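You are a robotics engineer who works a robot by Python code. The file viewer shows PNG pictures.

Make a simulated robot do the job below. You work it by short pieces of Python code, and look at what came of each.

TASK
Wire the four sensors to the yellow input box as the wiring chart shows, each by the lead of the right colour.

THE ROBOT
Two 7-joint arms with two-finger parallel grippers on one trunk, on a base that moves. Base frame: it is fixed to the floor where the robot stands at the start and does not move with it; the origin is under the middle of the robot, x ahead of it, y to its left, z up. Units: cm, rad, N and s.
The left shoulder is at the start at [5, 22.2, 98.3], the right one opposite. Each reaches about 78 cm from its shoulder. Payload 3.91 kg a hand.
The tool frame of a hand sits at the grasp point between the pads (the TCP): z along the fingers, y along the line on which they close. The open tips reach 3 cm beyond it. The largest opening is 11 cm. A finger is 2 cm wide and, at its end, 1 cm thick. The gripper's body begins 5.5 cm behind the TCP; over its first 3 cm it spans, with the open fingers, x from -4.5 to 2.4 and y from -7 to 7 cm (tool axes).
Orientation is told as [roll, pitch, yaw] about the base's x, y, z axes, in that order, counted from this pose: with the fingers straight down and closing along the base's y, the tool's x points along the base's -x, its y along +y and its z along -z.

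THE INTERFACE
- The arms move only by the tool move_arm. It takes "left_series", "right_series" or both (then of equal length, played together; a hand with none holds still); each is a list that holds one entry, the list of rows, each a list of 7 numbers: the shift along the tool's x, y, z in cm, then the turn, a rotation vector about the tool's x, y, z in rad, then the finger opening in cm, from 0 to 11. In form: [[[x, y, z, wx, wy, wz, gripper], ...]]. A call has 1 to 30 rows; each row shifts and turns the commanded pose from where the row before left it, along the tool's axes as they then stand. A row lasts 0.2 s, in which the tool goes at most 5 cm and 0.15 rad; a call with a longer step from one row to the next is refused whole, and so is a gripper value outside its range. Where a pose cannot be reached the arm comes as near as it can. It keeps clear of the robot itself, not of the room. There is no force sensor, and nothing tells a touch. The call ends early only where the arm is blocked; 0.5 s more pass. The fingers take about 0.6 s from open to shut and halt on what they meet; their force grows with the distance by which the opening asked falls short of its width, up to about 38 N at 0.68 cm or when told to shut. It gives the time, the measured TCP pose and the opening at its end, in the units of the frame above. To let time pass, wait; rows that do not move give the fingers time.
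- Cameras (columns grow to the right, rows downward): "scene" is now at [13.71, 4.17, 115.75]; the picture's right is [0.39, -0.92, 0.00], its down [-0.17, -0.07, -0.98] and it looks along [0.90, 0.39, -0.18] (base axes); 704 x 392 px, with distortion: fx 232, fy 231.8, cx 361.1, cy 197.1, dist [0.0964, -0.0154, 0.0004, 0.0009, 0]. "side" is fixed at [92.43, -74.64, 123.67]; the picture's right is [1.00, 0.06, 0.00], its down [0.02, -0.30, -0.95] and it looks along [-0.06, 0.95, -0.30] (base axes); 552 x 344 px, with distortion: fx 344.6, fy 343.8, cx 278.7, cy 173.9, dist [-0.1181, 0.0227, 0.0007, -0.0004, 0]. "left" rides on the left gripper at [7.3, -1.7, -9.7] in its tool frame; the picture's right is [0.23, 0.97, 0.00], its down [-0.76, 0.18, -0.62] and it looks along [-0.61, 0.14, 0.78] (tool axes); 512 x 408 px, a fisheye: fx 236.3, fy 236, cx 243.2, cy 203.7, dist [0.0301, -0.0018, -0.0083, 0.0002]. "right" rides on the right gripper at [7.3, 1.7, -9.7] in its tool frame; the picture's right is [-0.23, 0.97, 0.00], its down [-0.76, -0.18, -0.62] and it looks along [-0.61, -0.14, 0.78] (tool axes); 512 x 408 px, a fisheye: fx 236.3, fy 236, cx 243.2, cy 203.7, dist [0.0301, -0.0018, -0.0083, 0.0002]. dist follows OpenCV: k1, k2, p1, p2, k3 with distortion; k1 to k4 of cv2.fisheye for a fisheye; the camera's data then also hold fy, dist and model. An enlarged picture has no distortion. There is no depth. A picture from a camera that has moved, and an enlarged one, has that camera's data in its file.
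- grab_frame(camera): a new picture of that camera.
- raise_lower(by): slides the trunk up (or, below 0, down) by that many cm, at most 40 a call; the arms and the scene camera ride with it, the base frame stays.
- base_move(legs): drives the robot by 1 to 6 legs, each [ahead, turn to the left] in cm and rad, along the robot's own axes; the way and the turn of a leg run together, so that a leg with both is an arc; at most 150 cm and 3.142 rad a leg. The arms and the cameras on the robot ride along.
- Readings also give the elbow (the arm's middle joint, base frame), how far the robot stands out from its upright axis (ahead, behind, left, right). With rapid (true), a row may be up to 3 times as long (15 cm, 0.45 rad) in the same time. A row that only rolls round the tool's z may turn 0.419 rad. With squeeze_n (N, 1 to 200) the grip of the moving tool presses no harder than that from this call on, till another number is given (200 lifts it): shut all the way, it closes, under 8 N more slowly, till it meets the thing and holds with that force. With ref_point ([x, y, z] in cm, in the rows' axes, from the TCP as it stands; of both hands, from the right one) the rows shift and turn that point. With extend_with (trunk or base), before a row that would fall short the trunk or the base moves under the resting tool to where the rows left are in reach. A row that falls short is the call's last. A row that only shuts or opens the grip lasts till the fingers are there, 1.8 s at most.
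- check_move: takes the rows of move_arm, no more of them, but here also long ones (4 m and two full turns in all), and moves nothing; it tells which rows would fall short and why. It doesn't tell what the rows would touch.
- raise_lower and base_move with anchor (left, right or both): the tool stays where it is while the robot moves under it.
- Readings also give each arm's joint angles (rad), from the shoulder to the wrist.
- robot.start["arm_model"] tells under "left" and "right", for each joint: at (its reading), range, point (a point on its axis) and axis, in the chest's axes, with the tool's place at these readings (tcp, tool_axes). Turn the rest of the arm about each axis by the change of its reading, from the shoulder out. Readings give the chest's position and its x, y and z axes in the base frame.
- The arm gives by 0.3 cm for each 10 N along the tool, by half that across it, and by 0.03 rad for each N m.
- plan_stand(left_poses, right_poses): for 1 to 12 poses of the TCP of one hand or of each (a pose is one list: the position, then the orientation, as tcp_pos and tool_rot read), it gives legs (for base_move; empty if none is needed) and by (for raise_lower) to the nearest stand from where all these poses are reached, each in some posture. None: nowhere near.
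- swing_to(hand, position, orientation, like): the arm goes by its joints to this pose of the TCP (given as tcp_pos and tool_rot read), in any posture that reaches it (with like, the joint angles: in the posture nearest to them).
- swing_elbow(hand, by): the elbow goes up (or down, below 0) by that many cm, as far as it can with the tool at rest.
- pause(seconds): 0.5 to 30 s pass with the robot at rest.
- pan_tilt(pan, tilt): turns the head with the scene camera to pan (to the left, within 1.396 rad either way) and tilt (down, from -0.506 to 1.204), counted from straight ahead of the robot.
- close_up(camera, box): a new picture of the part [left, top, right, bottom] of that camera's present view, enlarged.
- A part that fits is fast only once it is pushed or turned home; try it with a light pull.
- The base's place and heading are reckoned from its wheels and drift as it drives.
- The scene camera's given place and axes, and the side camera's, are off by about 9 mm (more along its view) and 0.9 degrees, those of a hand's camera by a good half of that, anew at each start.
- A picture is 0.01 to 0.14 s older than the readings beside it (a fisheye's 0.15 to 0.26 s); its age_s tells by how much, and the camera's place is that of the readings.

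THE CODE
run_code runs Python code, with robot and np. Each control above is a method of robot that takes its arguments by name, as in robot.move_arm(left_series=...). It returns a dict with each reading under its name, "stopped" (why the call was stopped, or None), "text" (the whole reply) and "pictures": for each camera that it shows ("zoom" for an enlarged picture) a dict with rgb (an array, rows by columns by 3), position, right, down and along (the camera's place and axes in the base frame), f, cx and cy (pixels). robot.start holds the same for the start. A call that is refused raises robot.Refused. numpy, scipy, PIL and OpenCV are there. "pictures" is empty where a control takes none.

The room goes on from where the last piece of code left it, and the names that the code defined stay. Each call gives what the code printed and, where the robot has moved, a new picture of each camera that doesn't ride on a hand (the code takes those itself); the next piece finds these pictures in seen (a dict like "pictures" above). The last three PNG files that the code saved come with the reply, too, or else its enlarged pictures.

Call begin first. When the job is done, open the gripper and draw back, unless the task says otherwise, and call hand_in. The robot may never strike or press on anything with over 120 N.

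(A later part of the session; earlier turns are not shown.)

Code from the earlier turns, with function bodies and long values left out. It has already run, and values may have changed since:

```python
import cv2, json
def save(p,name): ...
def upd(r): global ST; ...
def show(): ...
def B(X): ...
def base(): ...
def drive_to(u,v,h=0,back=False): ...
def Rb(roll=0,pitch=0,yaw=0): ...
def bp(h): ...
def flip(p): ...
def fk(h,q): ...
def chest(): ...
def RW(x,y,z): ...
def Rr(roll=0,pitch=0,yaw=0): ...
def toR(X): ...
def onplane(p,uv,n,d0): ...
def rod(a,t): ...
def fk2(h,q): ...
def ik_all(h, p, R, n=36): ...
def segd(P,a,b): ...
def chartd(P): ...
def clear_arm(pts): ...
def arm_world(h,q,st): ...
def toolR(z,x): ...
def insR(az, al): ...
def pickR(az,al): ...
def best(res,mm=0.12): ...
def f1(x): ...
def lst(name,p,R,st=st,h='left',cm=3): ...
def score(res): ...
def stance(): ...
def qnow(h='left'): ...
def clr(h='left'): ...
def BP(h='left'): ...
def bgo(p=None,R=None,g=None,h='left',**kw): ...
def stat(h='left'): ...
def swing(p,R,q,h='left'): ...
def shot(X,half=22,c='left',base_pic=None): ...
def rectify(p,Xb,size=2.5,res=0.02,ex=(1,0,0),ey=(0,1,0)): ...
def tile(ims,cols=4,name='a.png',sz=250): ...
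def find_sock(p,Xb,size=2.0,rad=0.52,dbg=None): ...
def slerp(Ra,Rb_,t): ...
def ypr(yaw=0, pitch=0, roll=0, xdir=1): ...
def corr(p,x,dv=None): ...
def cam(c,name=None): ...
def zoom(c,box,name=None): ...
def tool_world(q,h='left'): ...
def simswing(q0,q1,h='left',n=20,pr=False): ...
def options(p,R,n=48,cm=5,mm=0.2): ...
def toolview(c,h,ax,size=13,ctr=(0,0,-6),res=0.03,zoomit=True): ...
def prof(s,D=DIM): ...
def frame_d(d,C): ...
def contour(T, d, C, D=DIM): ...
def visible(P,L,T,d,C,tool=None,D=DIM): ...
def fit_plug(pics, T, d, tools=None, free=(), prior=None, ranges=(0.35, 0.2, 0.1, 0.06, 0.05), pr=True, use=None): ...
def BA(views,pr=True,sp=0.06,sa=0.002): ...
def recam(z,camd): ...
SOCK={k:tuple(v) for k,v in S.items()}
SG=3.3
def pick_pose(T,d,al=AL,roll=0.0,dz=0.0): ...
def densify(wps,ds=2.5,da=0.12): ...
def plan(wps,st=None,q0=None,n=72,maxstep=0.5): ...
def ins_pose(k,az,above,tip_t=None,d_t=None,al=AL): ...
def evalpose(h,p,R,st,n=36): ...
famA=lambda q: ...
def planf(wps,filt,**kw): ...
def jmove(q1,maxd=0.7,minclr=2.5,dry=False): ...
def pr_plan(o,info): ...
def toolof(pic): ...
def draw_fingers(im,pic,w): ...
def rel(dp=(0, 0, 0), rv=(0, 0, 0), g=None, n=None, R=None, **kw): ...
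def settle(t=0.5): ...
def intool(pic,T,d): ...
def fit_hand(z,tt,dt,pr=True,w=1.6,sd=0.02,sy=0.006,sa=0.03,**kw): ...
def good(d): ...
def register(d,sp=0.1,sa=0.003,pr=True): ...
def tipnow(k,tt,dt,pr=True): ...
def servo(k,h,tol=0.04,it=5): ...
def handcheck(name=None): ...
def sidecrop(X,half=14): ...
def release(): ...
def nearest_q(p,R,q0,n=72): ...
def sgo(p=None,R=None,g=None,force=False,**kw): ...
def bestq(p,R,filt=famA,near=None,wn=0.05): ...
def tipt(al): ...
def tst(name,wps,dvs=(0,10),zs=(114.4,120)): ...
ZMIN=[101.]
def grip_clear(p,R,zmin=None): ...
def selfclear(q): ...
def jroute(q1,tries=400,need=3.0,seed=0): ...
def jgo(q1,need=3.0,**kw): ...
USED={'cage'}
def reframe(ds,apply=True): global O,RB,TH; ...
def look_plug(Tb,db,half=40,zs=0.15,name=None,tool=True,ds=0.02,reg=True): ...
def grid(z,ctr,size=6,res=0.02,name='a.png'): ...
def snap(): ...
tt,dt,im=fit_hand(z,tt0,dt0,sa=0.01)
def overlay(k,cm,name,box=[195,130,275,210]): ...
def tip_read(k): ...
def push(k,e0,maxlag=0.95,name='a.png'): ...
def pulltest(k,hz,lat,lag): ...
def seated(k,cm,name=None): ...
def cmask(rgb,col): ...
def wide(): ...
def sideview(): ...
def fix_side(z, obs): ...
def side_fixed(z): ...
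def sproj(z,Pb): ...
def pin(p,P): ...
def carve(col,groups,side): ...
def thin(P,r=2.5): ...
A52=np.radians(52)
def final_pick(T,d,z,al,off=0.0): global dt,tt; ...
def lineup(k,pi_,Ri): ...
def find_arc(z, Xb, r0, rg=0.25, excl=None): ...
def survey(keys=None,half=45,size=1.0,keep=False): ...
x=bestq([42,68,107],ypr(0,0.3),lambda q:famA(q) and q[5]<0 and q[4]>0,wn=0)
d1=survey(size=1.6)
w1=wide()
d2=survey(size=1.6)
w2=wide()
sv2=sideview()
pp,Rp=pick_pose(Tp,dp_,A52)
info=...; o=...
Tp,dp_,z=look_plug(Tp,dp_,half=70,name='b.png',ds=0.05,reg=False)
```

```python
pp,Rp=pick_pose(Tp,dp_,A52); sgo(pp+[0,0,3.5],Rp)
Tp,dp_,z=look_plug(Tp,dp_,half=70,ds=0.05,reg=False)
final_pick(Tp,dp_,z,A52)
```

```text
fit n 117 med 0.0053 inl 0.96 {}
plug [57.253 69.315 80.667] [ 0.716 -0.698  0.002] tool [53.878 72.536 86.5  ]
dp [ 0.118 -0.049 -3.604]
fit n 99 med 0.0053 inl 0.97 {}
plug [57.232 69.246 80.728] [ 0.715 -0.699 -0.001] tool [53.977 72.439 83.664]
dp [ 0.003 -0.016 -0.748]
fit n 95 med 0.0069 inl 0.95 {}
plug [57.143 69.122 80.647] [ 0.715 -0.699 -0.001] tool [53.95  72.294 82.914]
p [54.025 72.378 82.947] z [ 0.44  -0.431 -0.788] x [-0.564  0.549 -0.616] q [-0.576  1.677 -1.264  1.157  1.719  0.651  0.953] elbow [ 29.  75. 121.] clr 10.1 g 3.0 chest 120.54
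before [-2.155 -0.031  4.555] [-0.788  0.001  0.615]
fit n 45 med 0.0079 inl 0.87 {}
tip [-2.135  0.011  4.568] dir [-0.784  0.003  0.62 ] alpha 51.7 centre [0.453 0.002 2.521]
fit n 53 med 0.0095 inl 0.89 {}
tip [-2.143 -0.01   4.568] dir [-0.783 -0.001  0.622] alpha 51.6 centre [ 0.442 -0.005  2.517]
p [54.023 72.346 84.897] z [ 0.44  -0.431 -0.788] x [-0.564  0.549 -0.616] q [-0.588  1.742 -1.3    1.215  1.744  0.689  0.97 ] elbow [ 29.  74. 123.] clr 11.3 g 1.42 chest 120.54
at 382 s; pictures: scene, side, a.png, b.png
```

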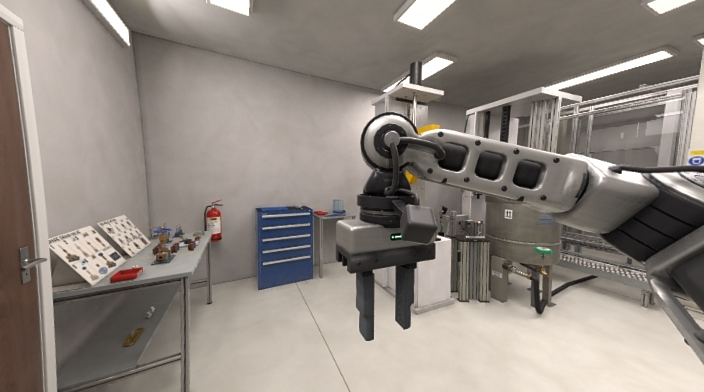

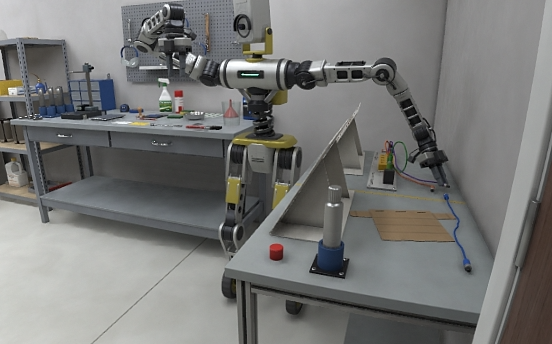

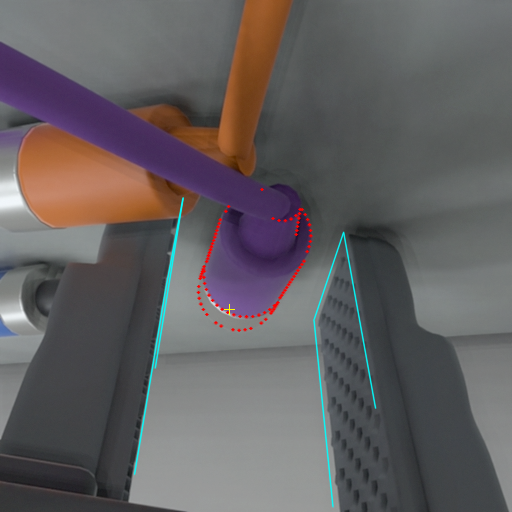

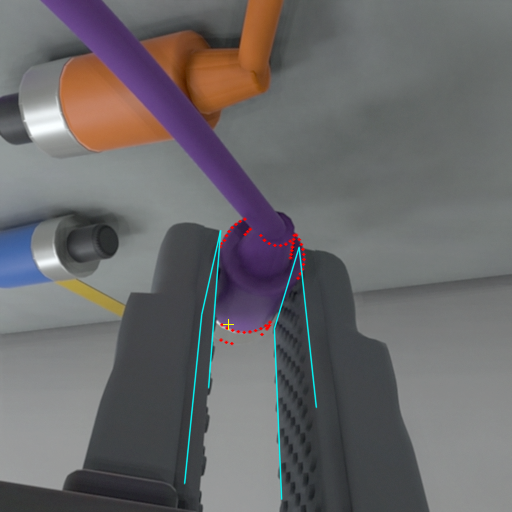

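```python
sgo([52,71,95]); sgo([46,69,104]); stat()
al=np.arctan2(-dt[0],dt[2]); pi_,Ri=ins_pose('bar',np.pi/2,-1.1,tt,al=al); print(pi_)
o2,info=planf([(pi_+[4,-1,15],Ri),(pi_+[0,-1,12],Ri),(pi_+[0,0,5],Ri),(pi_,Ri)],lambda q:famA(q) and q[5]<0); pr_plan(o2,info)
ZMIN[0]=92; print(jmove(o2[0][2],dry=True)); save(sideview(),'a.png')
```

```text
p [ 45.912  68.969 103.877] z [ 0.44  -0.43  -0.789] x [-0.566  0.549 -0.615] q [-0.597  2.438 -1.567  1.883  1.775  0.935  1.075] elbow [ 20.  64. 138.] clr 17.9 g 1.42 chest 120.76
[34.905 69.078 89.915]
(0.15, 'clr', 8.8, 'margin', 0.39)
   [ 38.9  68.1 104.9] [-0.29  2.17 -0.73  1.49  2.07 -1.6  -0.44] 15.1 0.39
   [34.9 68.7 97.2] [-0.46  2.08 -0.63  1.61  2.05 -1.44 -0.25] 10.0 0.48
   [34.9 69.1 89.9] [-0.77  1.89 -0.33  1.49  1.93 -1.42 -0.17] 8.8 0.39
0.0 tcp [ 46.  69. 104.] elb [ 20.  64. 138.] wr [ 38.  77. 119.] 11.6
0.08 tcp [ 47.  69. 102.] elb [ 21.  65. 138.] wr [ 38.  75. 118.] 10.0
0.15 tcp [ 48.  69. 101.] elb [ 21.  65. 138.] wr [ 39.  74. 117.] 8.4
0.23 tcp [ 49.  70. 100.] elb [ 22.  66. 138.] wr [ 39.  72. 116.] 7.1
0.31 tcp [50. 70. 99.] elb [ 22.  66. 138.] wr [ 39.  70. 115.] 6.2
0.38 tcp [50. 70. 98.] elb [ 22.  67. 138.] wr [ 39.  68. 114.] 5.6
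0.46 tcp [49. 70. 98.] elb [ 23.  67. 137.] wr [ 40.  66. 114.] 5.4
0.54 tcp [49. 70. 98.] elb [ 23.  68. 137.] wr [ 40.  64. 114.] 5.3
0.62 tcp [48. 70. 98.] elb [ 24.  68. 137.] wr [ 40.  62. 114.] 5.6
0.69 tcp [46. 70. 99.] elb [ 24.  69. 137.] wr [ 39.  60. 114.] 6.2
0.77 tcp [ 45.  70. 100.] elb [ 24.  69. 136.] wr [ 39.  58. 114.] 7.3
0.85 tcp [ 43.  69. 101.] elb [ 24.  69. 136.] wr [ 39.  57. 115.] 8.8
0.92 tcp [ 41.  69. 103.] elb [ 25.  70. 136.] wr [ 39.  55. 116.] 10.8
1.0 tcp [ 39.  68. 105.] elb [ 25.  70. 135.] wr [ 39.  53. 117.] 11.8
5.333908399117789
at 386 s; pictures: scene, side, a.png
```

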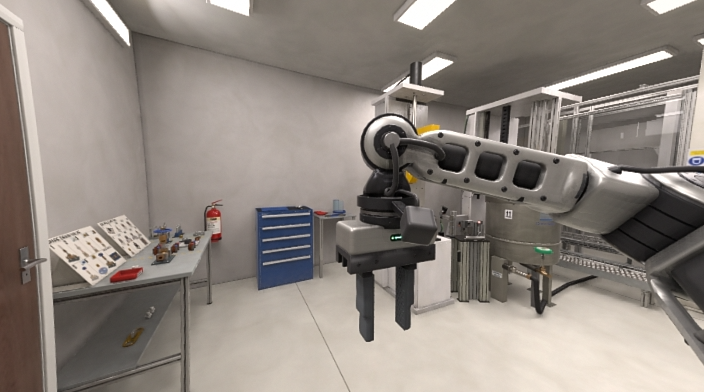

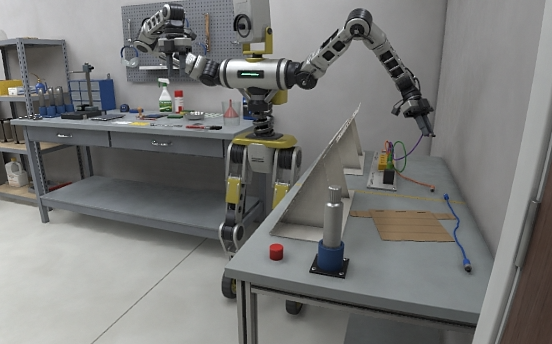

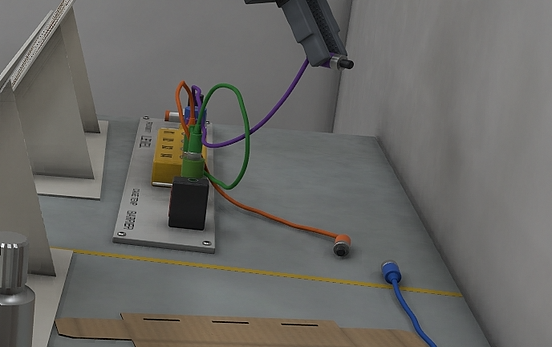

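```python
jmove(o2[0][2]); save(sideview(),'a.png')
sgo([36,62,105]); sgo([33,62,104]); settle(); stat(); save(sideview(),'b.png'); cam('left','c.png'); handcheck();
```

```text
p [ 39.     68.141 104.887] z [-0.002  0.782 -0.623] x [-0.     0.623  0.782] q [-0.304  2.176 -0.719  1.48   2.08  -1.595 -0.45 ] elbow [ 25.  70. 135.] clr 15.2 g 1.42 chest 120.57
p [ 33.059  62.055 104.167] z [-0.003  0.786 -0.618] x [0.005 0.618 0.786] q [-0.461  2.178 -0.408  1.532  2.135 -1.693 -0.25 ] elbow [ 25.  68. 135.] clr 9.2 g 1.42 chest 120.57
fit n 60 med 0.0051 inl 0.85 {}
tip [-2.153  0.014  4.546] dir [-0.787  0.005  0.617] alpha 51.9 centre [ 0.444 -0.002  2.511]
at 394 s; pictures: scene, side, a.png, b.png, c.png
```

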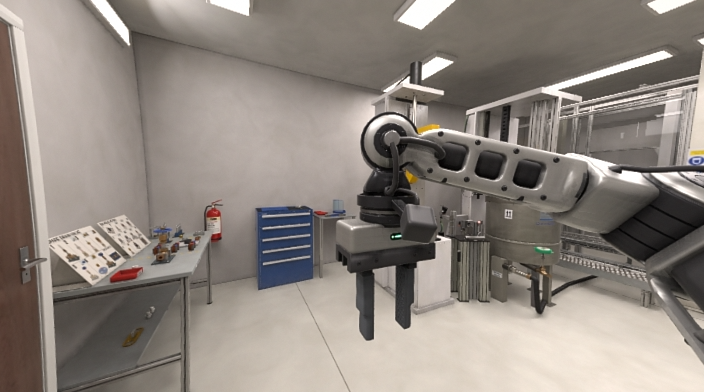

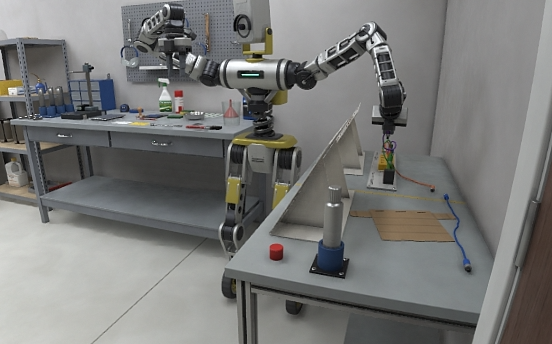

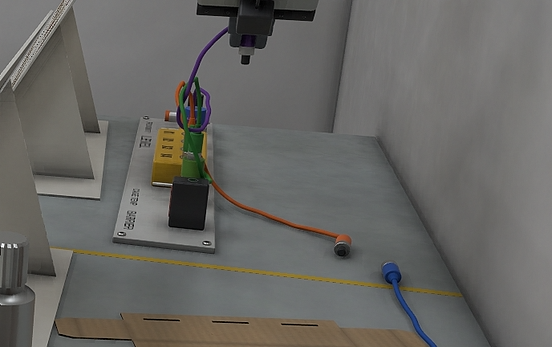

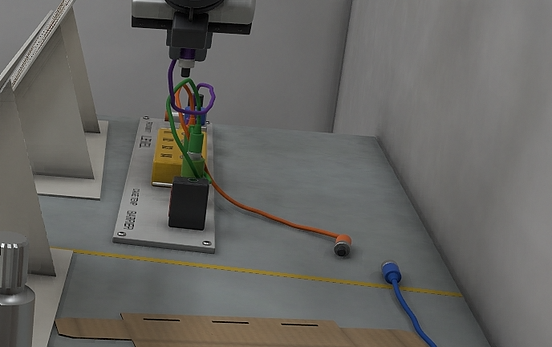

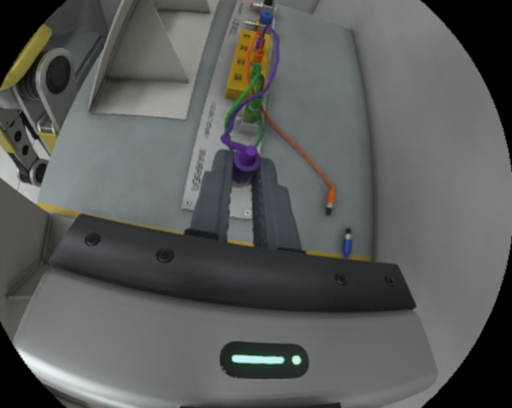

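```python
zoom('left',[195,20,315,170],'a.png'); zoom('side',[372,125,412,185],'b.png')
w1=wide(); sv2=sideview()
for c_ in 'gp': print(c_,thin(carve(c_,[w1],sv2),3).round(0).tolist())
```

```text
g [[32.0, 71.0, 96.0], [32.0, 75.0, 95.0], [33.0, 77.0, 92.0], [33.0, 68.0, 98.0], [34.0, 79.0, 90.0], [33.0, 71.0, 93.0], [34.0, 73.0, 97.0], [34.0, 76.0, 96.0], [34.0, 79.0, 96.0], [34.0, 82.0, 88.0], [35.0, 70.0, 97.0], [35.0, 77.0, 89.0], [35.0, 85.0, 87.0], [34.0, 89.0, 86.0], [35.0, 92.0, 84.0], [35.0, 74.0, 92.0], [35.0, 79.0, 86.0], [35.0, 81.0, 93.0], [35.0, 85.0, 90.0], [35.0, 87.0, 84.0], [35.0, 87.0, 88.0], [35.0, 94.0, 81.0], [35.0, 71.0, 95.0], [36.0, 81.0, 85.0], [36.0, 84.0, 84.0], [36.0, 90.0, 82.0], [35.0, 97.0, 80.0], [35.0, 70.0, 96.0], [35.0, 78.0, 93.0], [35.0, 79.0, 91.0], [35.0, 81.0, 90.0], [35.0, 72.0, 91.0], [36.0, 74.0, 89.0], [36.0, 92.0, 81.0], [36.0, 76.0, 86.0], [36.0, 82.0, 87.0], [37.0, 86.0, 84.0], [37.0, 78.0, 85.0], [37.0, 86.0, 83.0], [37.0, 82.0, 83.0]]
p [[32.0, 68.0, 100.0], [33.0, 69.0, 96.0], [33.0, 71.0, 100.0], [32.0, 73.0, 96.0], [33.0, 75.0, 94.0], [33.0, 65.0, 102.0], [33.0, 81.0, 100.0], [33.0, 84.0, 99.0], [34.0, 66.0, 96.0], [34.0, 78.0, 93.0], [34.0, 66.0, 102.0], [34.0, 86.0, 98.0], [34.0, 91.0, 90.0], [34.0, 94.0, 89.0], [34.0, 69.0, 95.0], [34.0, 70.0, 94.0], [34.0, 73.0, 101.0], [35.0, 80.0, 92.0], [34.0, 97.0, 89.0], [35.0, 99.0, 89.0], [34.0, 75.0, 99.0], [35.0, 102.0, 87.0], [35.0, 104.0, 87.0], [35.0, 67.0, 98.0], [35.0, 76.0, 97.0], [36.0, 91.0, 93.0], [36.0, 93.0, 91.0], [36.0, 96.0, 90.0], [35.0, 79.0, 96.0], [36.0, 82.0, 93.0], [36.0, 83.0, 96.0], [36.0, 86.0, 94.0], [36.0, 86.0, 92.0], [36.0, 88.0, 92.0], [36.0, 101.0, 88.0], [36.0, 89.0, 91.0], [37.0, 91.0, 91.0], [37.0, 94.0, 90.0], [37.0, 98.0, 89.0]]
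at 395 s; pictures: scene, side, a.png, b.png
```

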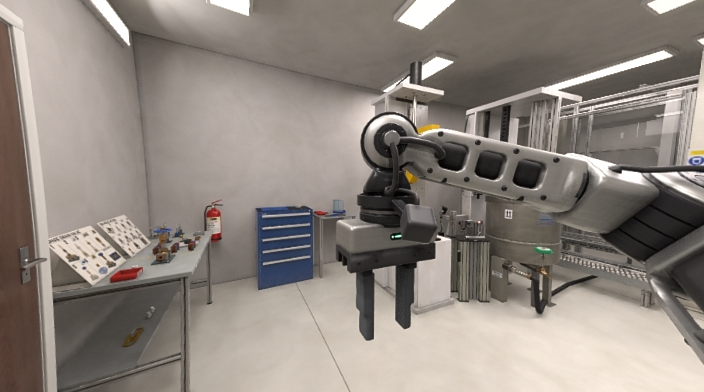

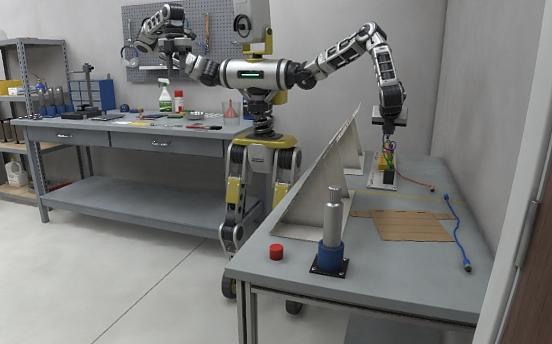

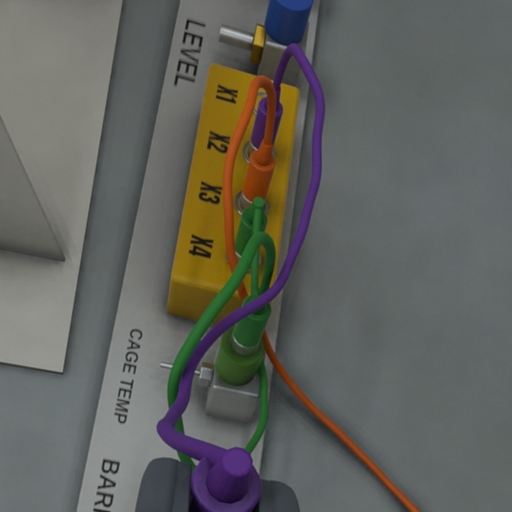

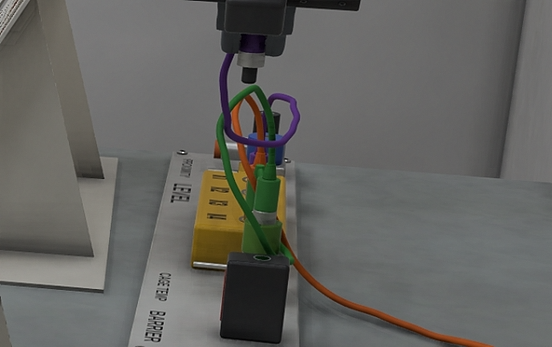

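```python
sgo(pi_+[0,-5,8],Ri); sgo(pi_+[0,-4.5,3.3],Ri); stat()
e,dd,d=tipnow('bar',tt,dt); zoom('left',[170,60,330,220],'a.png'); zoom('side',[372,125,412,185],'b.png'); handcheck();
```

```text
goto err left [-0.239 -0.136  0.292] 0.008
p [34.71  64.385 93.507] z [ 0.002  0.78  -0.626] x [0.005 0.626 0.78 ] q [-0.819  1.997 -0.222  1.424  2.026 -1.51  -0.218] elbow [ 27.  66. 127.] clr 8.9 g 1.42 chest 120.68
reg ['bar'] [-0.02  0.01  0.  ] [0.1 0.1 0.2] rms 0.02
tip-socket [-0.293 -4.757  2.334] dir [-0.005 -0.005 -1.   ]
fit n 62 med 0.0056 inl 0.95 {}
tip [-2.149  0.018  4.54 ] dir [-0.787  0.006  0.617] alpha 51.9 centre [ 0.449 -0.002  2.505]
at 398 s; pictures: scene, side, a.png, b.png
```

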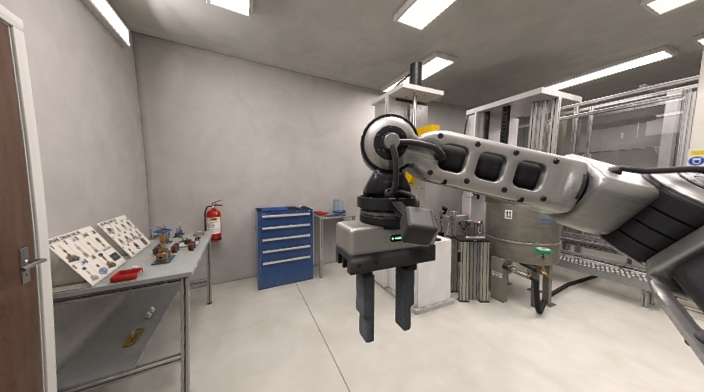

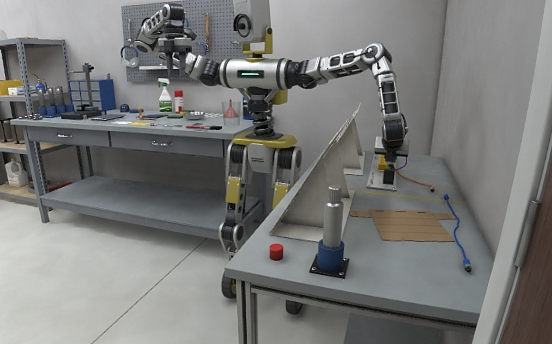

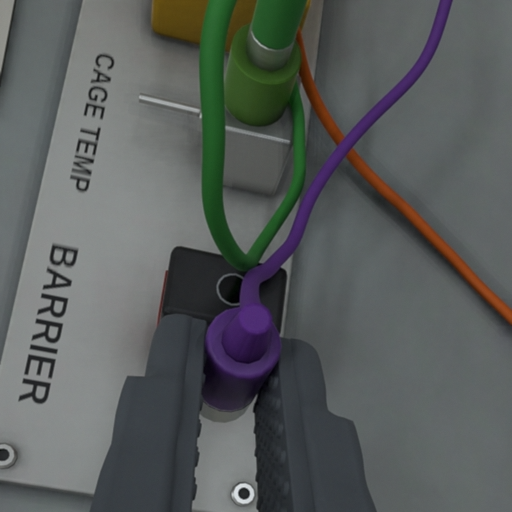

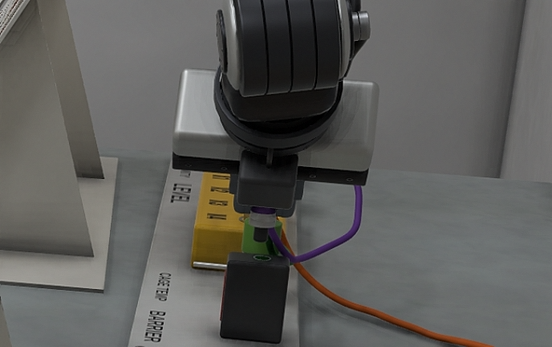

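```python
def lineup2(k,e):
    R=BP()[1]; hz=R[:,2]*[1,1,0]; hz/=np.linalg.norm(hz); y=R[:,1]
    rel(-0.75*y+1.0*hz+[0,0,2.0]-e); e,dd,d=tipnow(k,tt,dt); zoom('left',[190,120,300,230],'a.png'); print({k:np.round(v[1:4],3) for k,v in d['det'].items()})
    if k not in good(d): print('hole not seen'); return None
    rel(np.array([0,0,0.4])-e); e,dd,d=tipnow(k,tt,dt); overlay(k,d['cam'],'b.png'); handcheck()
    return e
e=lineup2('bar',e); zoom('side',[372,140,412,185],'c.png');
```

```text
reg ['bar'] [-0.19 -0.1  -0.05] [-0.7  1.3  0.2] rms 0.12
tip-socket [-0.699  1.11   1.864] dir [-0.007 -0.006 -1.   ]
{'bar': array([0.569, 0.492, 0.003]), 'cage': array([0, 0, 1]), 'X4': array([0, 0, 1]), 'X3': array([0, 0, 1]), 'X2': array([0, 0, 1])}
reg [] [0. 0. 0.] [0. 0. 0.] rms None
tip-socket [0.129 0.123 0.574] dir [-0.004 -0.005 -1.   ]
fit n 62 med 0.0079 inl 0.94 {}
tip [-2.156  0.006  4.54 ] dir [-0.788  0.005  0.615] alpha 52.0 centre [ 0.445 -0.012  2.509]
at 401 s; pictures: scene, side, a.png, b.png, c.png
```

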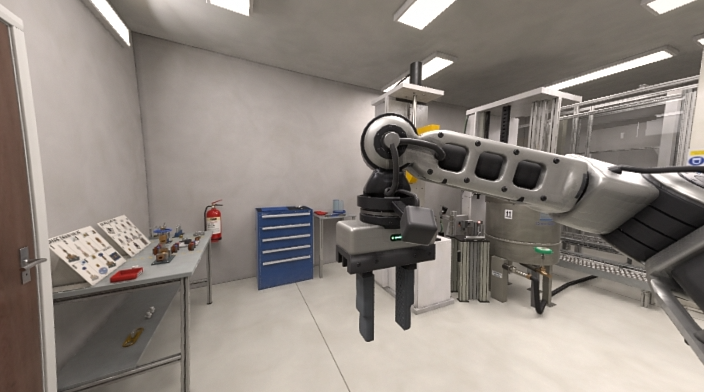

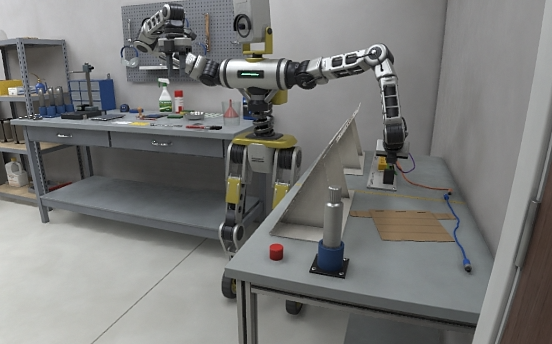

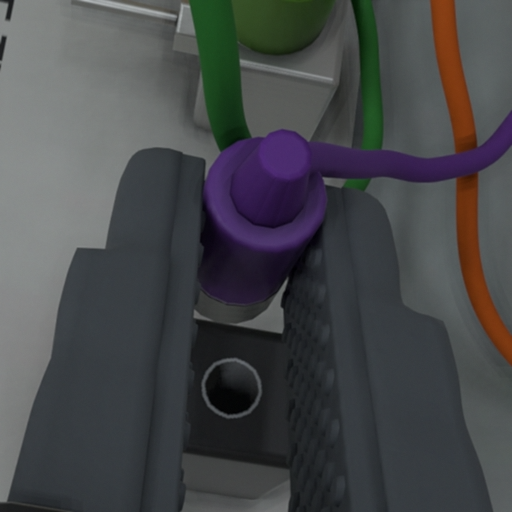

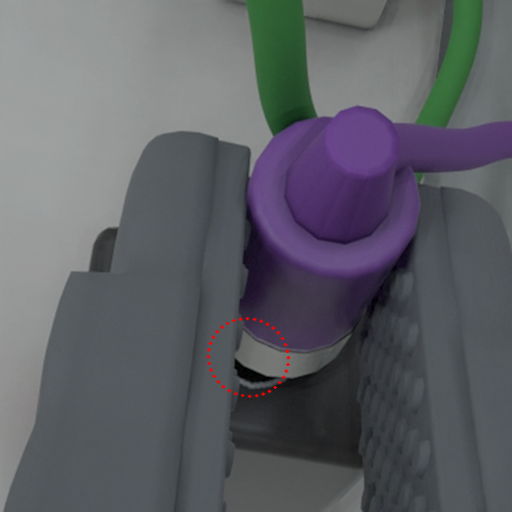

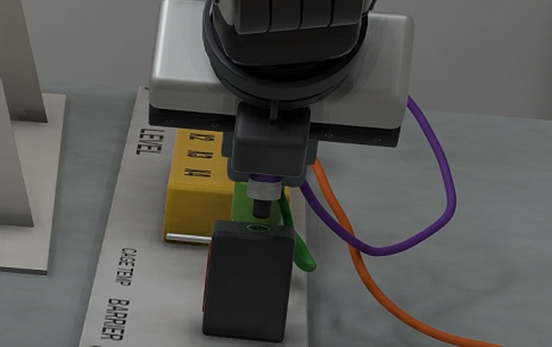

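```python
zz=zoom('side',[345,138,437,196]); uvp=sproj(zz,np.array([SOCK['bar']])); print(uvp)
i,j=int(uvp[1]),int(uvp[0]); crop=zz['rgb'][i-35:i+20,j-28:j+27]; save(cv2.resize(np.clip(255*(crop/255.)**0.6,0,255).astype(np.uint8),None,fx=10,fy=10,interpolation=cv2.INTER_CUBIC),'a.png')
d=survey(keys=['bar']); im=grid(d['z']['bar'],SOCK['bar'],size=1.5,res=0.006,name=None); cv2.circle(im,(250,250),int(0.53/0.006),(255,0,0),1); save(im,'b.png')
print(tipnow('bar',tt,dt)[0])
```

```text
[259.976 191.799]
reg [] [0. 0. 0.] [0. 0. 0.] rms None
tip-socket [0.121 0.117 0.583] dir [-0.004 -0.005 -1.   ]
[0.121 0.117 0.583]
at 402 s; pictures: scene, side, a.png, b.png
```

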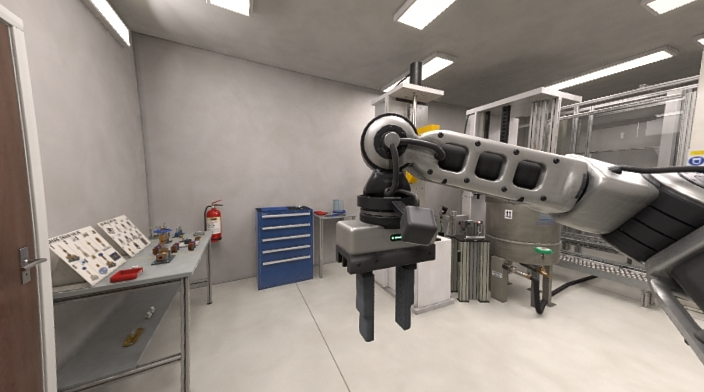

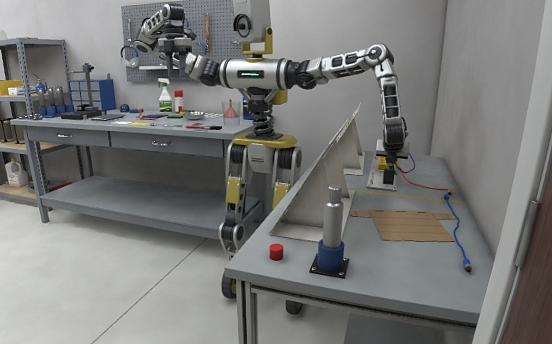

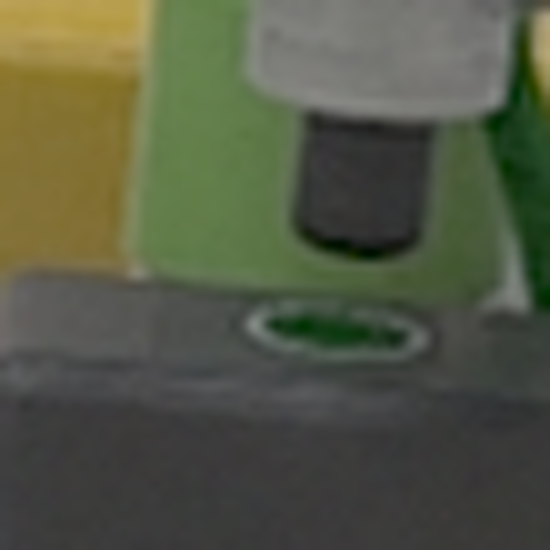

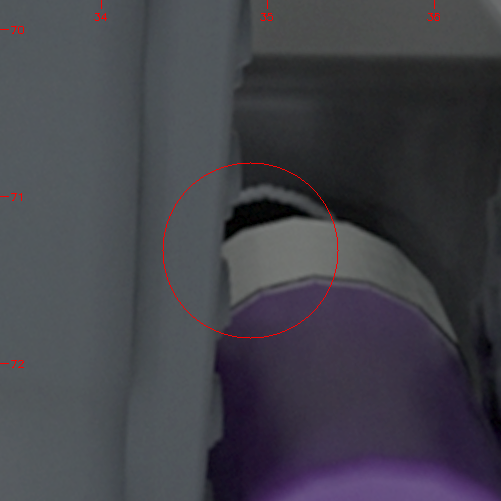

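```python
rel([-0.07,0.03,0]); e=np.array([0,0,0.55])
hz,lat,lag=push('bar',e,maxlag=0.8)
zoom('side',[345,138,437,196],'b.png');
```

```text
cmd -0.35 depth -0.30 lag 0.05 [ 0.14  0.13 -0.34] [ 0.18  0.07 -0.23] slip [-0.    0.01 -0.02] []
cmd -0.70 depth -0.53 lag 0.17 [ 0.2   0.18 -0.55] [ 0.    0.05 -0.5 ] slip [ 0.01  0.02 -0.01] []
cmd -1.05 depth -0.81 lag 0.24 [ 0.03  0.15 -0.84] [-0.01  0.14 -0.76] slip [ 0.01  0.02 -0.01] ['X4']
cmd -1.30 depth -1.04 lag 0.26 [ 0.01  0.07 -1.05] [-0.09 -0.   -1.01] slip [0.02 0.02 0.  ] ['X4']
cmd -1.55 depth -1.32 lag 0.23 [-0.    0.16 -1.36] [-0.09  0.07 -1.24] slip [0.04 0.03 0.03] ['X4']
cmd -1.80 depth -1.32 lag 0.48 [ 0.02  0.19 -1.36] [-0.1   0.07 -1.25] slip [0.05 0.02 0.04] ['X4']
home
at 410 s; pictures: scene, side, a.png, b.png
```

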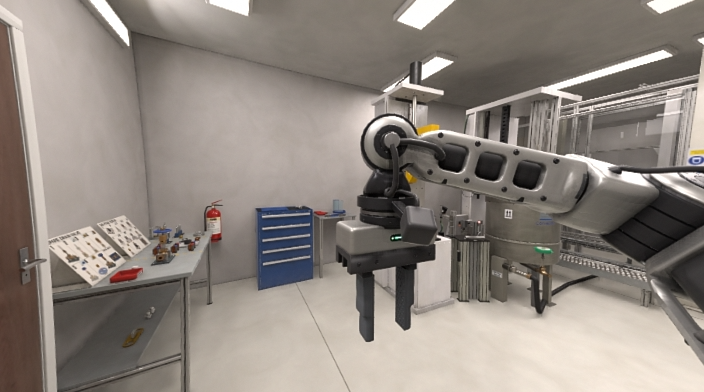

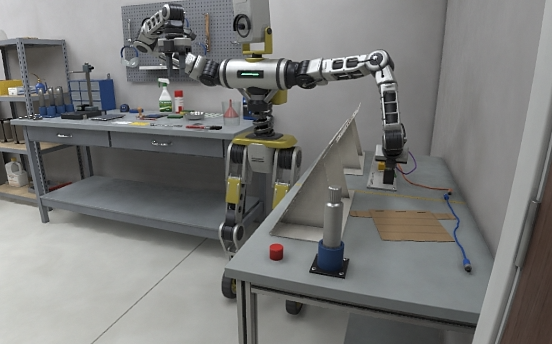

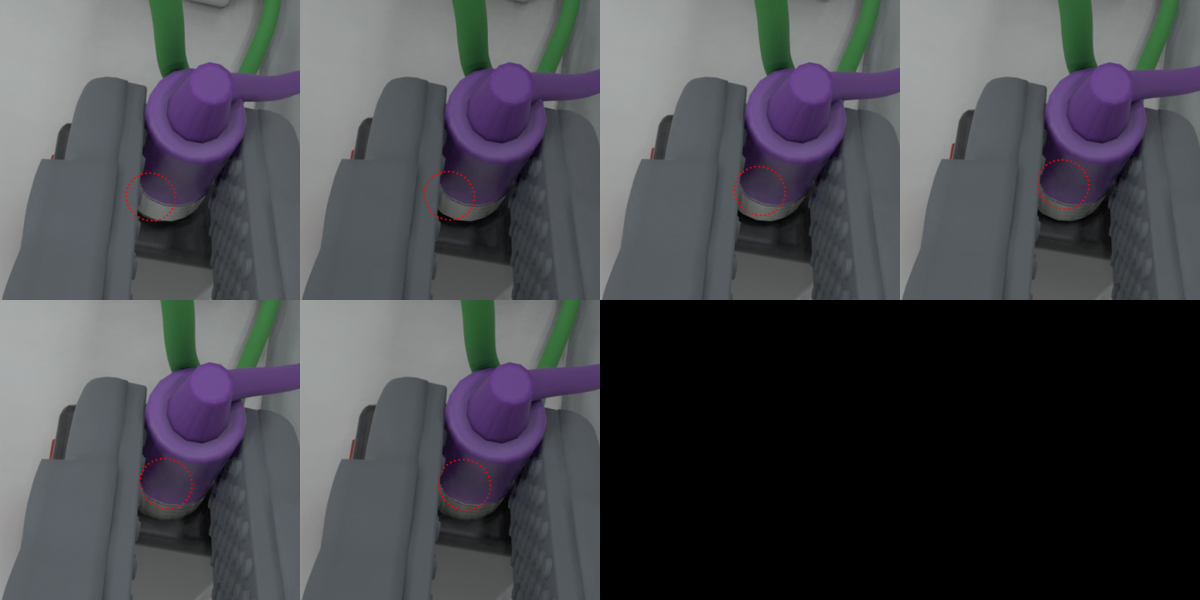

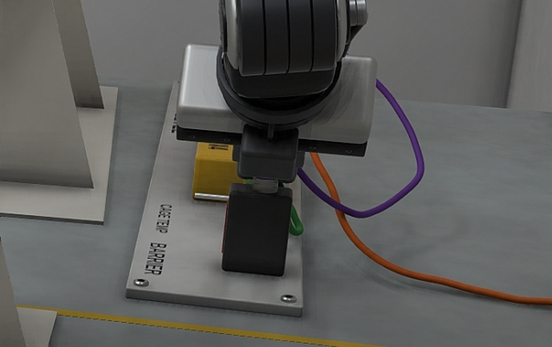

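```python
pulltest('bar',hz,lat,lag)
rel(g=3.0,n=1); rel(n=2); settle()
p,R=BP(); rel(-4.0*R[:,2]+[0,0,0.5]); settle(); stat(); USED.add('bar')
d=survey(); cm=register(d); seated('bar',cm,'a.png')
sgo([38,62,100],ypr(0,0.6)); sgo([48,64,101],ypr(0,0.35)); settle(); stat()
cam('left','b.png'); z=zoom('left',[100,0,420,260]); grid(z,(50,70,80.7),size=16,res=0.05,name='c.png');
```

```text
neutral [ 0.26  0.22 -1.22] pulled [ 0.03  0.09 -1.27] tcp rise 0.01
p [35.07  66.046 92.667] z [-0.003  0.784 -0.621] x [-0.     0.621  0.784] q [-0.759  1.944 -0.267  1.447  1.972 -1.511 -0.199] elbow [ 28.  68. 127.] clr 9.1 g 3.03 chest 120.76
reg ['X4'] [-0.09  0.   -0.03] [-0.5  0.8  1.8] rms 0.09
fit n 114 med 0.0126 inl 0.92 {}
bar seat [ 0.033  0.107 -0.97 ] [ 0.008  0.026 -1.   ]
p [ 48.151  63.969 100.907] z [ 0.005  0.342 -0.94 ] x [-0.001  0.94   0.342] q [-0.051  1.965 -0.815  1.107  2.143 -1.342 -0.728] elbow [ 28.  74. 131.] clr 15.6 g 3.03 chest 120.79
at 421 s; pictures: scene, side, a.png, b.png, c.png
```

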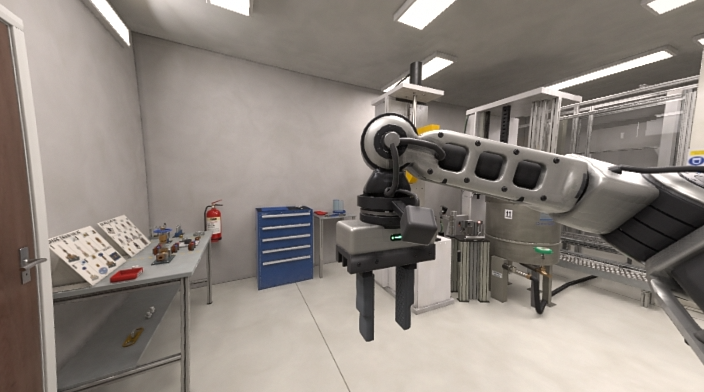

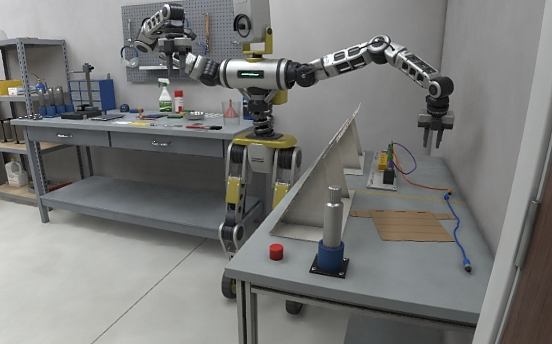

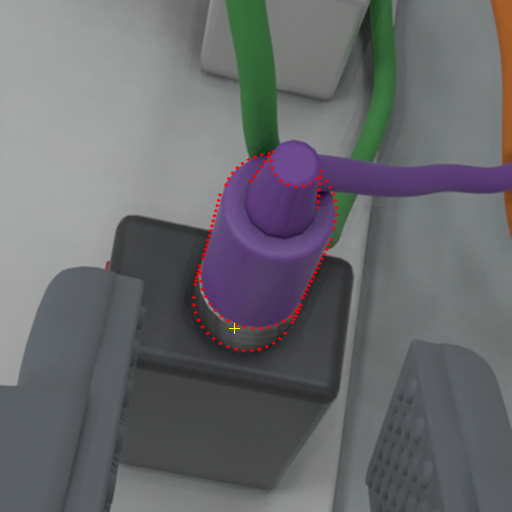

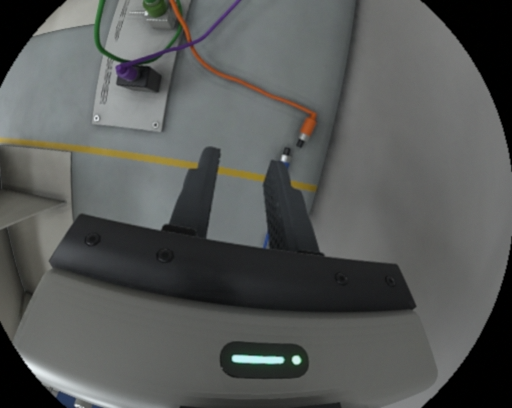

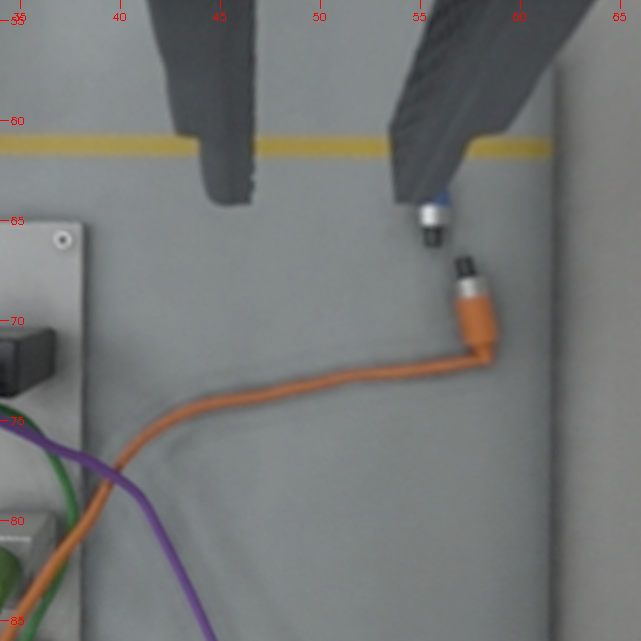

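```python
zoom('side',[345,138,437,196],'a.png')
s0=stance(); print(s0)
def wallgap(p,R): 
    P=p+np.array([[x,y,z] for x in(-2.5,2.5) for y in(-5.9,5.9) for z in(-5.5,-10)]+[[x,y,z] for x in(6,9.5) for y in(-3.6,0.2) for z in(-9,-12.5)])@R.T; return 62.2-P[:,0].max()
for al_,yaw in((65,0.26),(65,0.45),(52,0.35),(75,0.3)):
    d_=np.array([np.sin(yaw),np.cos(yaw),0]); c=np.array([55.5,63.0,80.75]); p,R=pick_pose(c+SG*d_,d_,np.radians(al_)); print(al_,yaw,'wall',f1(wallgap(p,R)))
    tst('b',[(p+[-2,0,10],R),(p+[0,0,4],R),(p,R)],dvs=(-10,-20),zs=(117,122))
p,R=pick_pose((47,64),(0.2,0.98),A52); tst('stage',[(p+[0,0,8],R),(p,R)],dvs=(-10,-20),zs=(117,122))
```

```text
(np.float64(-22.162446821816598), np.float64(82.48485976840104), np.float64(-1.59766810576245), np.float64(120.77693513781438))
65 0.26 wall 1.3
b -20 117 P (0.13, 'clr', 5.8, 'margin', 0.57) [ 0.15  1.64 -1.63  0.76 -0.68  0.89 -1.38]
b -20 117 N (0.13, 'clr', 5.8, 'margin', 0.4) [ 0.15  1.64 -1.63  0.76  2.47 -0.89  1.77]
b -20 122 P (0.36, 'clr', 6.6, 'margin', 0.5) [ 0.2   1.45 -1.78  0.53 -0.54  0.9  -1.44]
b -20 122 N (0.43, 'clr', 6.6, 'margin', 0.27) [ 0.2   1.45 -1.78  0.53  2.6  -0.9   1.71]
65 0.45 wall 1.8
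b -10 117 P (0.14, 'clr', 6.5, 'margin', 0.67) [ 0.3   1.6  -1.32  0.79 -1.22  1.03 -1.23]
b -10 117 N (0.14, 'clr', 6.5, 'margin', 0.67) [ 0.3   1.6  -1.32  0.79  1.92 -1.03  1.91]
b -10 122 P (0.71, 'clr', 7.2, 'margin', 0.23) [ 0.82  1.4  -2.14  0.58 -0.89  0.93 -1.35]
b -10 122 N (0.71, 'clr', 7.2, 'margin', 0.23) [ 0.82  1.4  -2.14  0.58  2.26 -0.93  1.79]
b -20 117 P (0.07, 'clr', 7.0, 'margin', 0.52) [ 0.33  1.71 -1.77  0.92 -0.8   0.75 -1.45]
b -20 117 N (0.07, 'clr', 7.0, 'margin', 0.52) [ 0.33  1.71 -1.77  0.92  2.34 -0.75  1.7 ]
b -20 122 P (0.38, 'clr', 8.6, 'margin', 0.63) [-0.14  1.54 -1.39  0.74 -0.69  0.73 -1.5 ]
b -20 122 N (0.65, 'clr', 8.6, 'margin', 0.23) [-0.14  1.54 -1.39  0.74  2.45 -0.73  1.65]
52 0.35 wall 2.1
b -10 117 P (1.48, 'clr', 2.7, 'margin', 0.52) [-0.04  1.38 -0.5   0.64 -1.89  1.37 -1.07]
b -10 117 N (1.48, 'clr', 2.7, 'margin', 0.52) [-0.04  1.38 -0.5   0.64  1.25 -1.37  2.07]
b -20 117 P (0.15, 'clr', 5.5, 'margin', 0.6) [ 0.39  1.63 -1.7   0.86 -1.22  0.95 -1.07]
b -20 117 N (0.15, 'clr', 5.5, 'margin', 0.6) [ 0.39  1.63 -1.7   0.86  1.92 -0.95  2.07]
b -20 122 P (0.29, 'clr', 6.6, 'margin', 0.61) [ 0.26  1.44 -1.66  0.64 -1.11  0.92 -1.13]
b -20 122 N (0.29, 'clr', 6.6, 'margin', 0.61) [ 0.26  1.44 -1.66  0.64  2.04 -0.92  2.01]
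75 0.3 wall 0.9
b -10 117 P (0.2, 'clr', 5.8, 'margin', 0.59) [ 0.48  1.56 -1.6   0.62 -0.84  1.04 -1.38]
b -10 117 N (0.2, 'clr', 5.8, 'margin', 0.56) [ 0.48  1.56 -1.6   0.62  2.3  -1.04  1.76]
b -10 122 P (0.5, 'clr', 4.6, 'margin', 0.24) [ 0.38  1.32 -1.63  0.28 -0.66  1.07 -1.51]
b -10 122 N (0.5, 'clr', 4.6, 'margin', 0.24) [ 0.38  1.32 -1.63  0.28  2.48 -1.07  1.63]
b -20 117 P (0.14, 'clr', 5.7, 'margin', 0.57) [ 0.18  1.64 -1.83  0.72 -0.22  0.86 -1.72]
b -20 117 N (0.4, 'clr', 5.7, 'margin', 0.19) [ 0.91  1.68 -2.37  0.72  2.67 -0.88  1.51]
b -20 122 P (0.33, 'clr', 6.3, 'margin', 0.44) [ 0.02  1.43 -1.77  0.48 -0.09  0.89 -1.75]
stage -10 117 P (0.1, 'clr', 6.7, 'margin', 0.48) [ 0.74  1.6  -1.56  1.15 -1.59  1.37 -0.58]
stage -10 117 N (0.1, 'clr', 6.7, 'margin', 0.44) [ 0.74  1.6  -1.56  1.15  1.55 -1.37  2.56]
stage -10 122 P (0.48, 'clr', 7.1, 'margin', 0.43) [-0.26  1.37 -0.39  0.99 -1.83  1.43 -0.62]
stage -10 122 N (0.48, 'clr', 7.1, 'margin', 0.43) [-0.26  1.37 -0.39  0.99  1.31 -1.43  2.52]
stage -20 117 P (0.03, 'clr', 8.5, 'margin', 0.56) [ 0.28  1.79 -1.5   1.33 -1.39  1.02 -0.61]
stage -20 117 N (0.03, 'clr', 8.5, 'margin', 0.47) [ 0.28  1.79 -1.5   1.33  1.75 -1.02  2.53]
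stage -20 122 P (0.12, 'clr', 10.4, 'margin', 0.59) [ 0.76  1.64 -1.98  1.19 -1.44  1.01 -0.6 ]
stage -20 122 N (0.12, 'clr', 10.4, 'margin', 0.46) [ 0.76  1.64 -1.98  1.19  1.7  -1.01  2.54]
at 421 s; pictures: a.png
```

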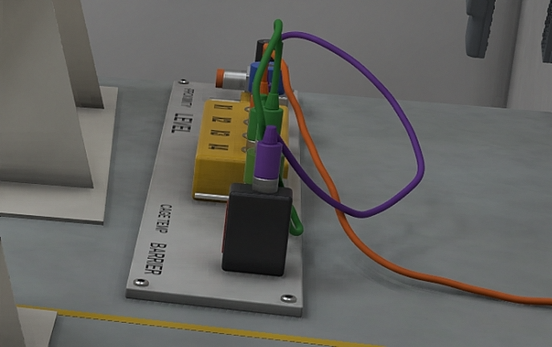

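```python
sgo([44,68,104],ypr(0,0.2))
upd(robot.base_move(legs=[[18,0]])); print(base()); stat()
A60=np.radians(60); yaw=0.4; db=np.array([np.sin(yaw),np.cos(yaw),0]); cb=np.array([55.5,63.0,80.75]); pp,Rp=pick_pose(cb+SG*db,db,A60); print(wallgap(pp,Rp))
ZMIN[0]=100
x=bestq([43,62,106],ypr(0,0.0,0,-1),lambda q:famA(q) and q[5]<0 and q[4]<0,wn=0); print(x); jgo(x[2],tries=800)
settle(); cam('left','a.png')
```

```text
[-22.764  64.664  -1.594]
p [ 43.407  50.334 104.007] z [-0.005  0.203 -0.979] x [0.002 0.979 0.203] q [ 0.271  2.227 -1.175  1.473  2.279 -1.145 -0.761] elbow [ 24.  62. 137.] clr 18.2 g 3.03 chest 120.73
1.9071199249957473
(np.float64(17.569702269613487), np.float64(0.22952946590594747), array([-0.862,  2.336, -1.758,  1.585, -2.062, -1.238,  0.811]))
p [ 49.848  46.457 120.077] z [ 0.766 -0.592  0.251] x [-0.263  0.067  0.962] q [-0.225  2.381 -1.51   1.944 -0.506 -1.55   0.269] elbow [ 21.  54. 140.] clr 14.0 g 3.03 chest 120.68
p [ 43.236  61.608 105.967] z [ 0.002 -0.005 -1.   ] x [-0.006 -1.     0.005] q [-0.859  2.342 -1.751  1.581 -2.065 -1.236  0.817] elbow [ 22.  44. 134.] clr 17.5 g 3.03 chest 120.74
at 437 s; pictures: scene, side, a.png
```

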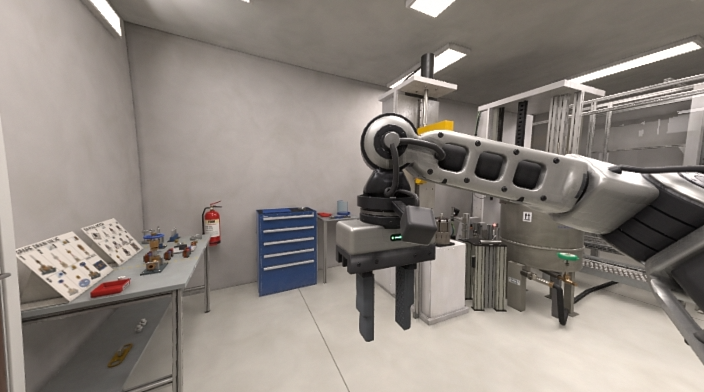

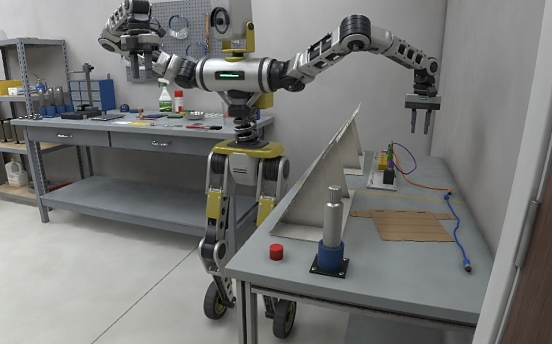

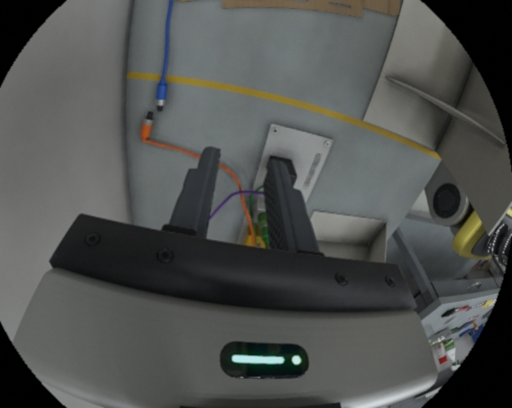

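```python
z=zoom('left',[100,30,230,160]); grid(z,(56,65,80.3),size=8,res=0.025,name='a.png')
Tb,db0,z=look_plug([55.6,66.3,80.9],[0,1,0.03],half=28,name='b.png',ds=0.1,reg=False)
z=zoom('left',[240,100,350,210]); grid(z,(33,67,81),size=8,res=0.025,name='c.png');
```

```text
fit n 116 med 0.0043 inl 0.98 {}
plug [55.717 66.559 80.551] [0.013 1.    0.005] tool [ 43.297  61.531 106.088]
at 437 s; pictures: scene, side, a.png, b.png, c.png
```

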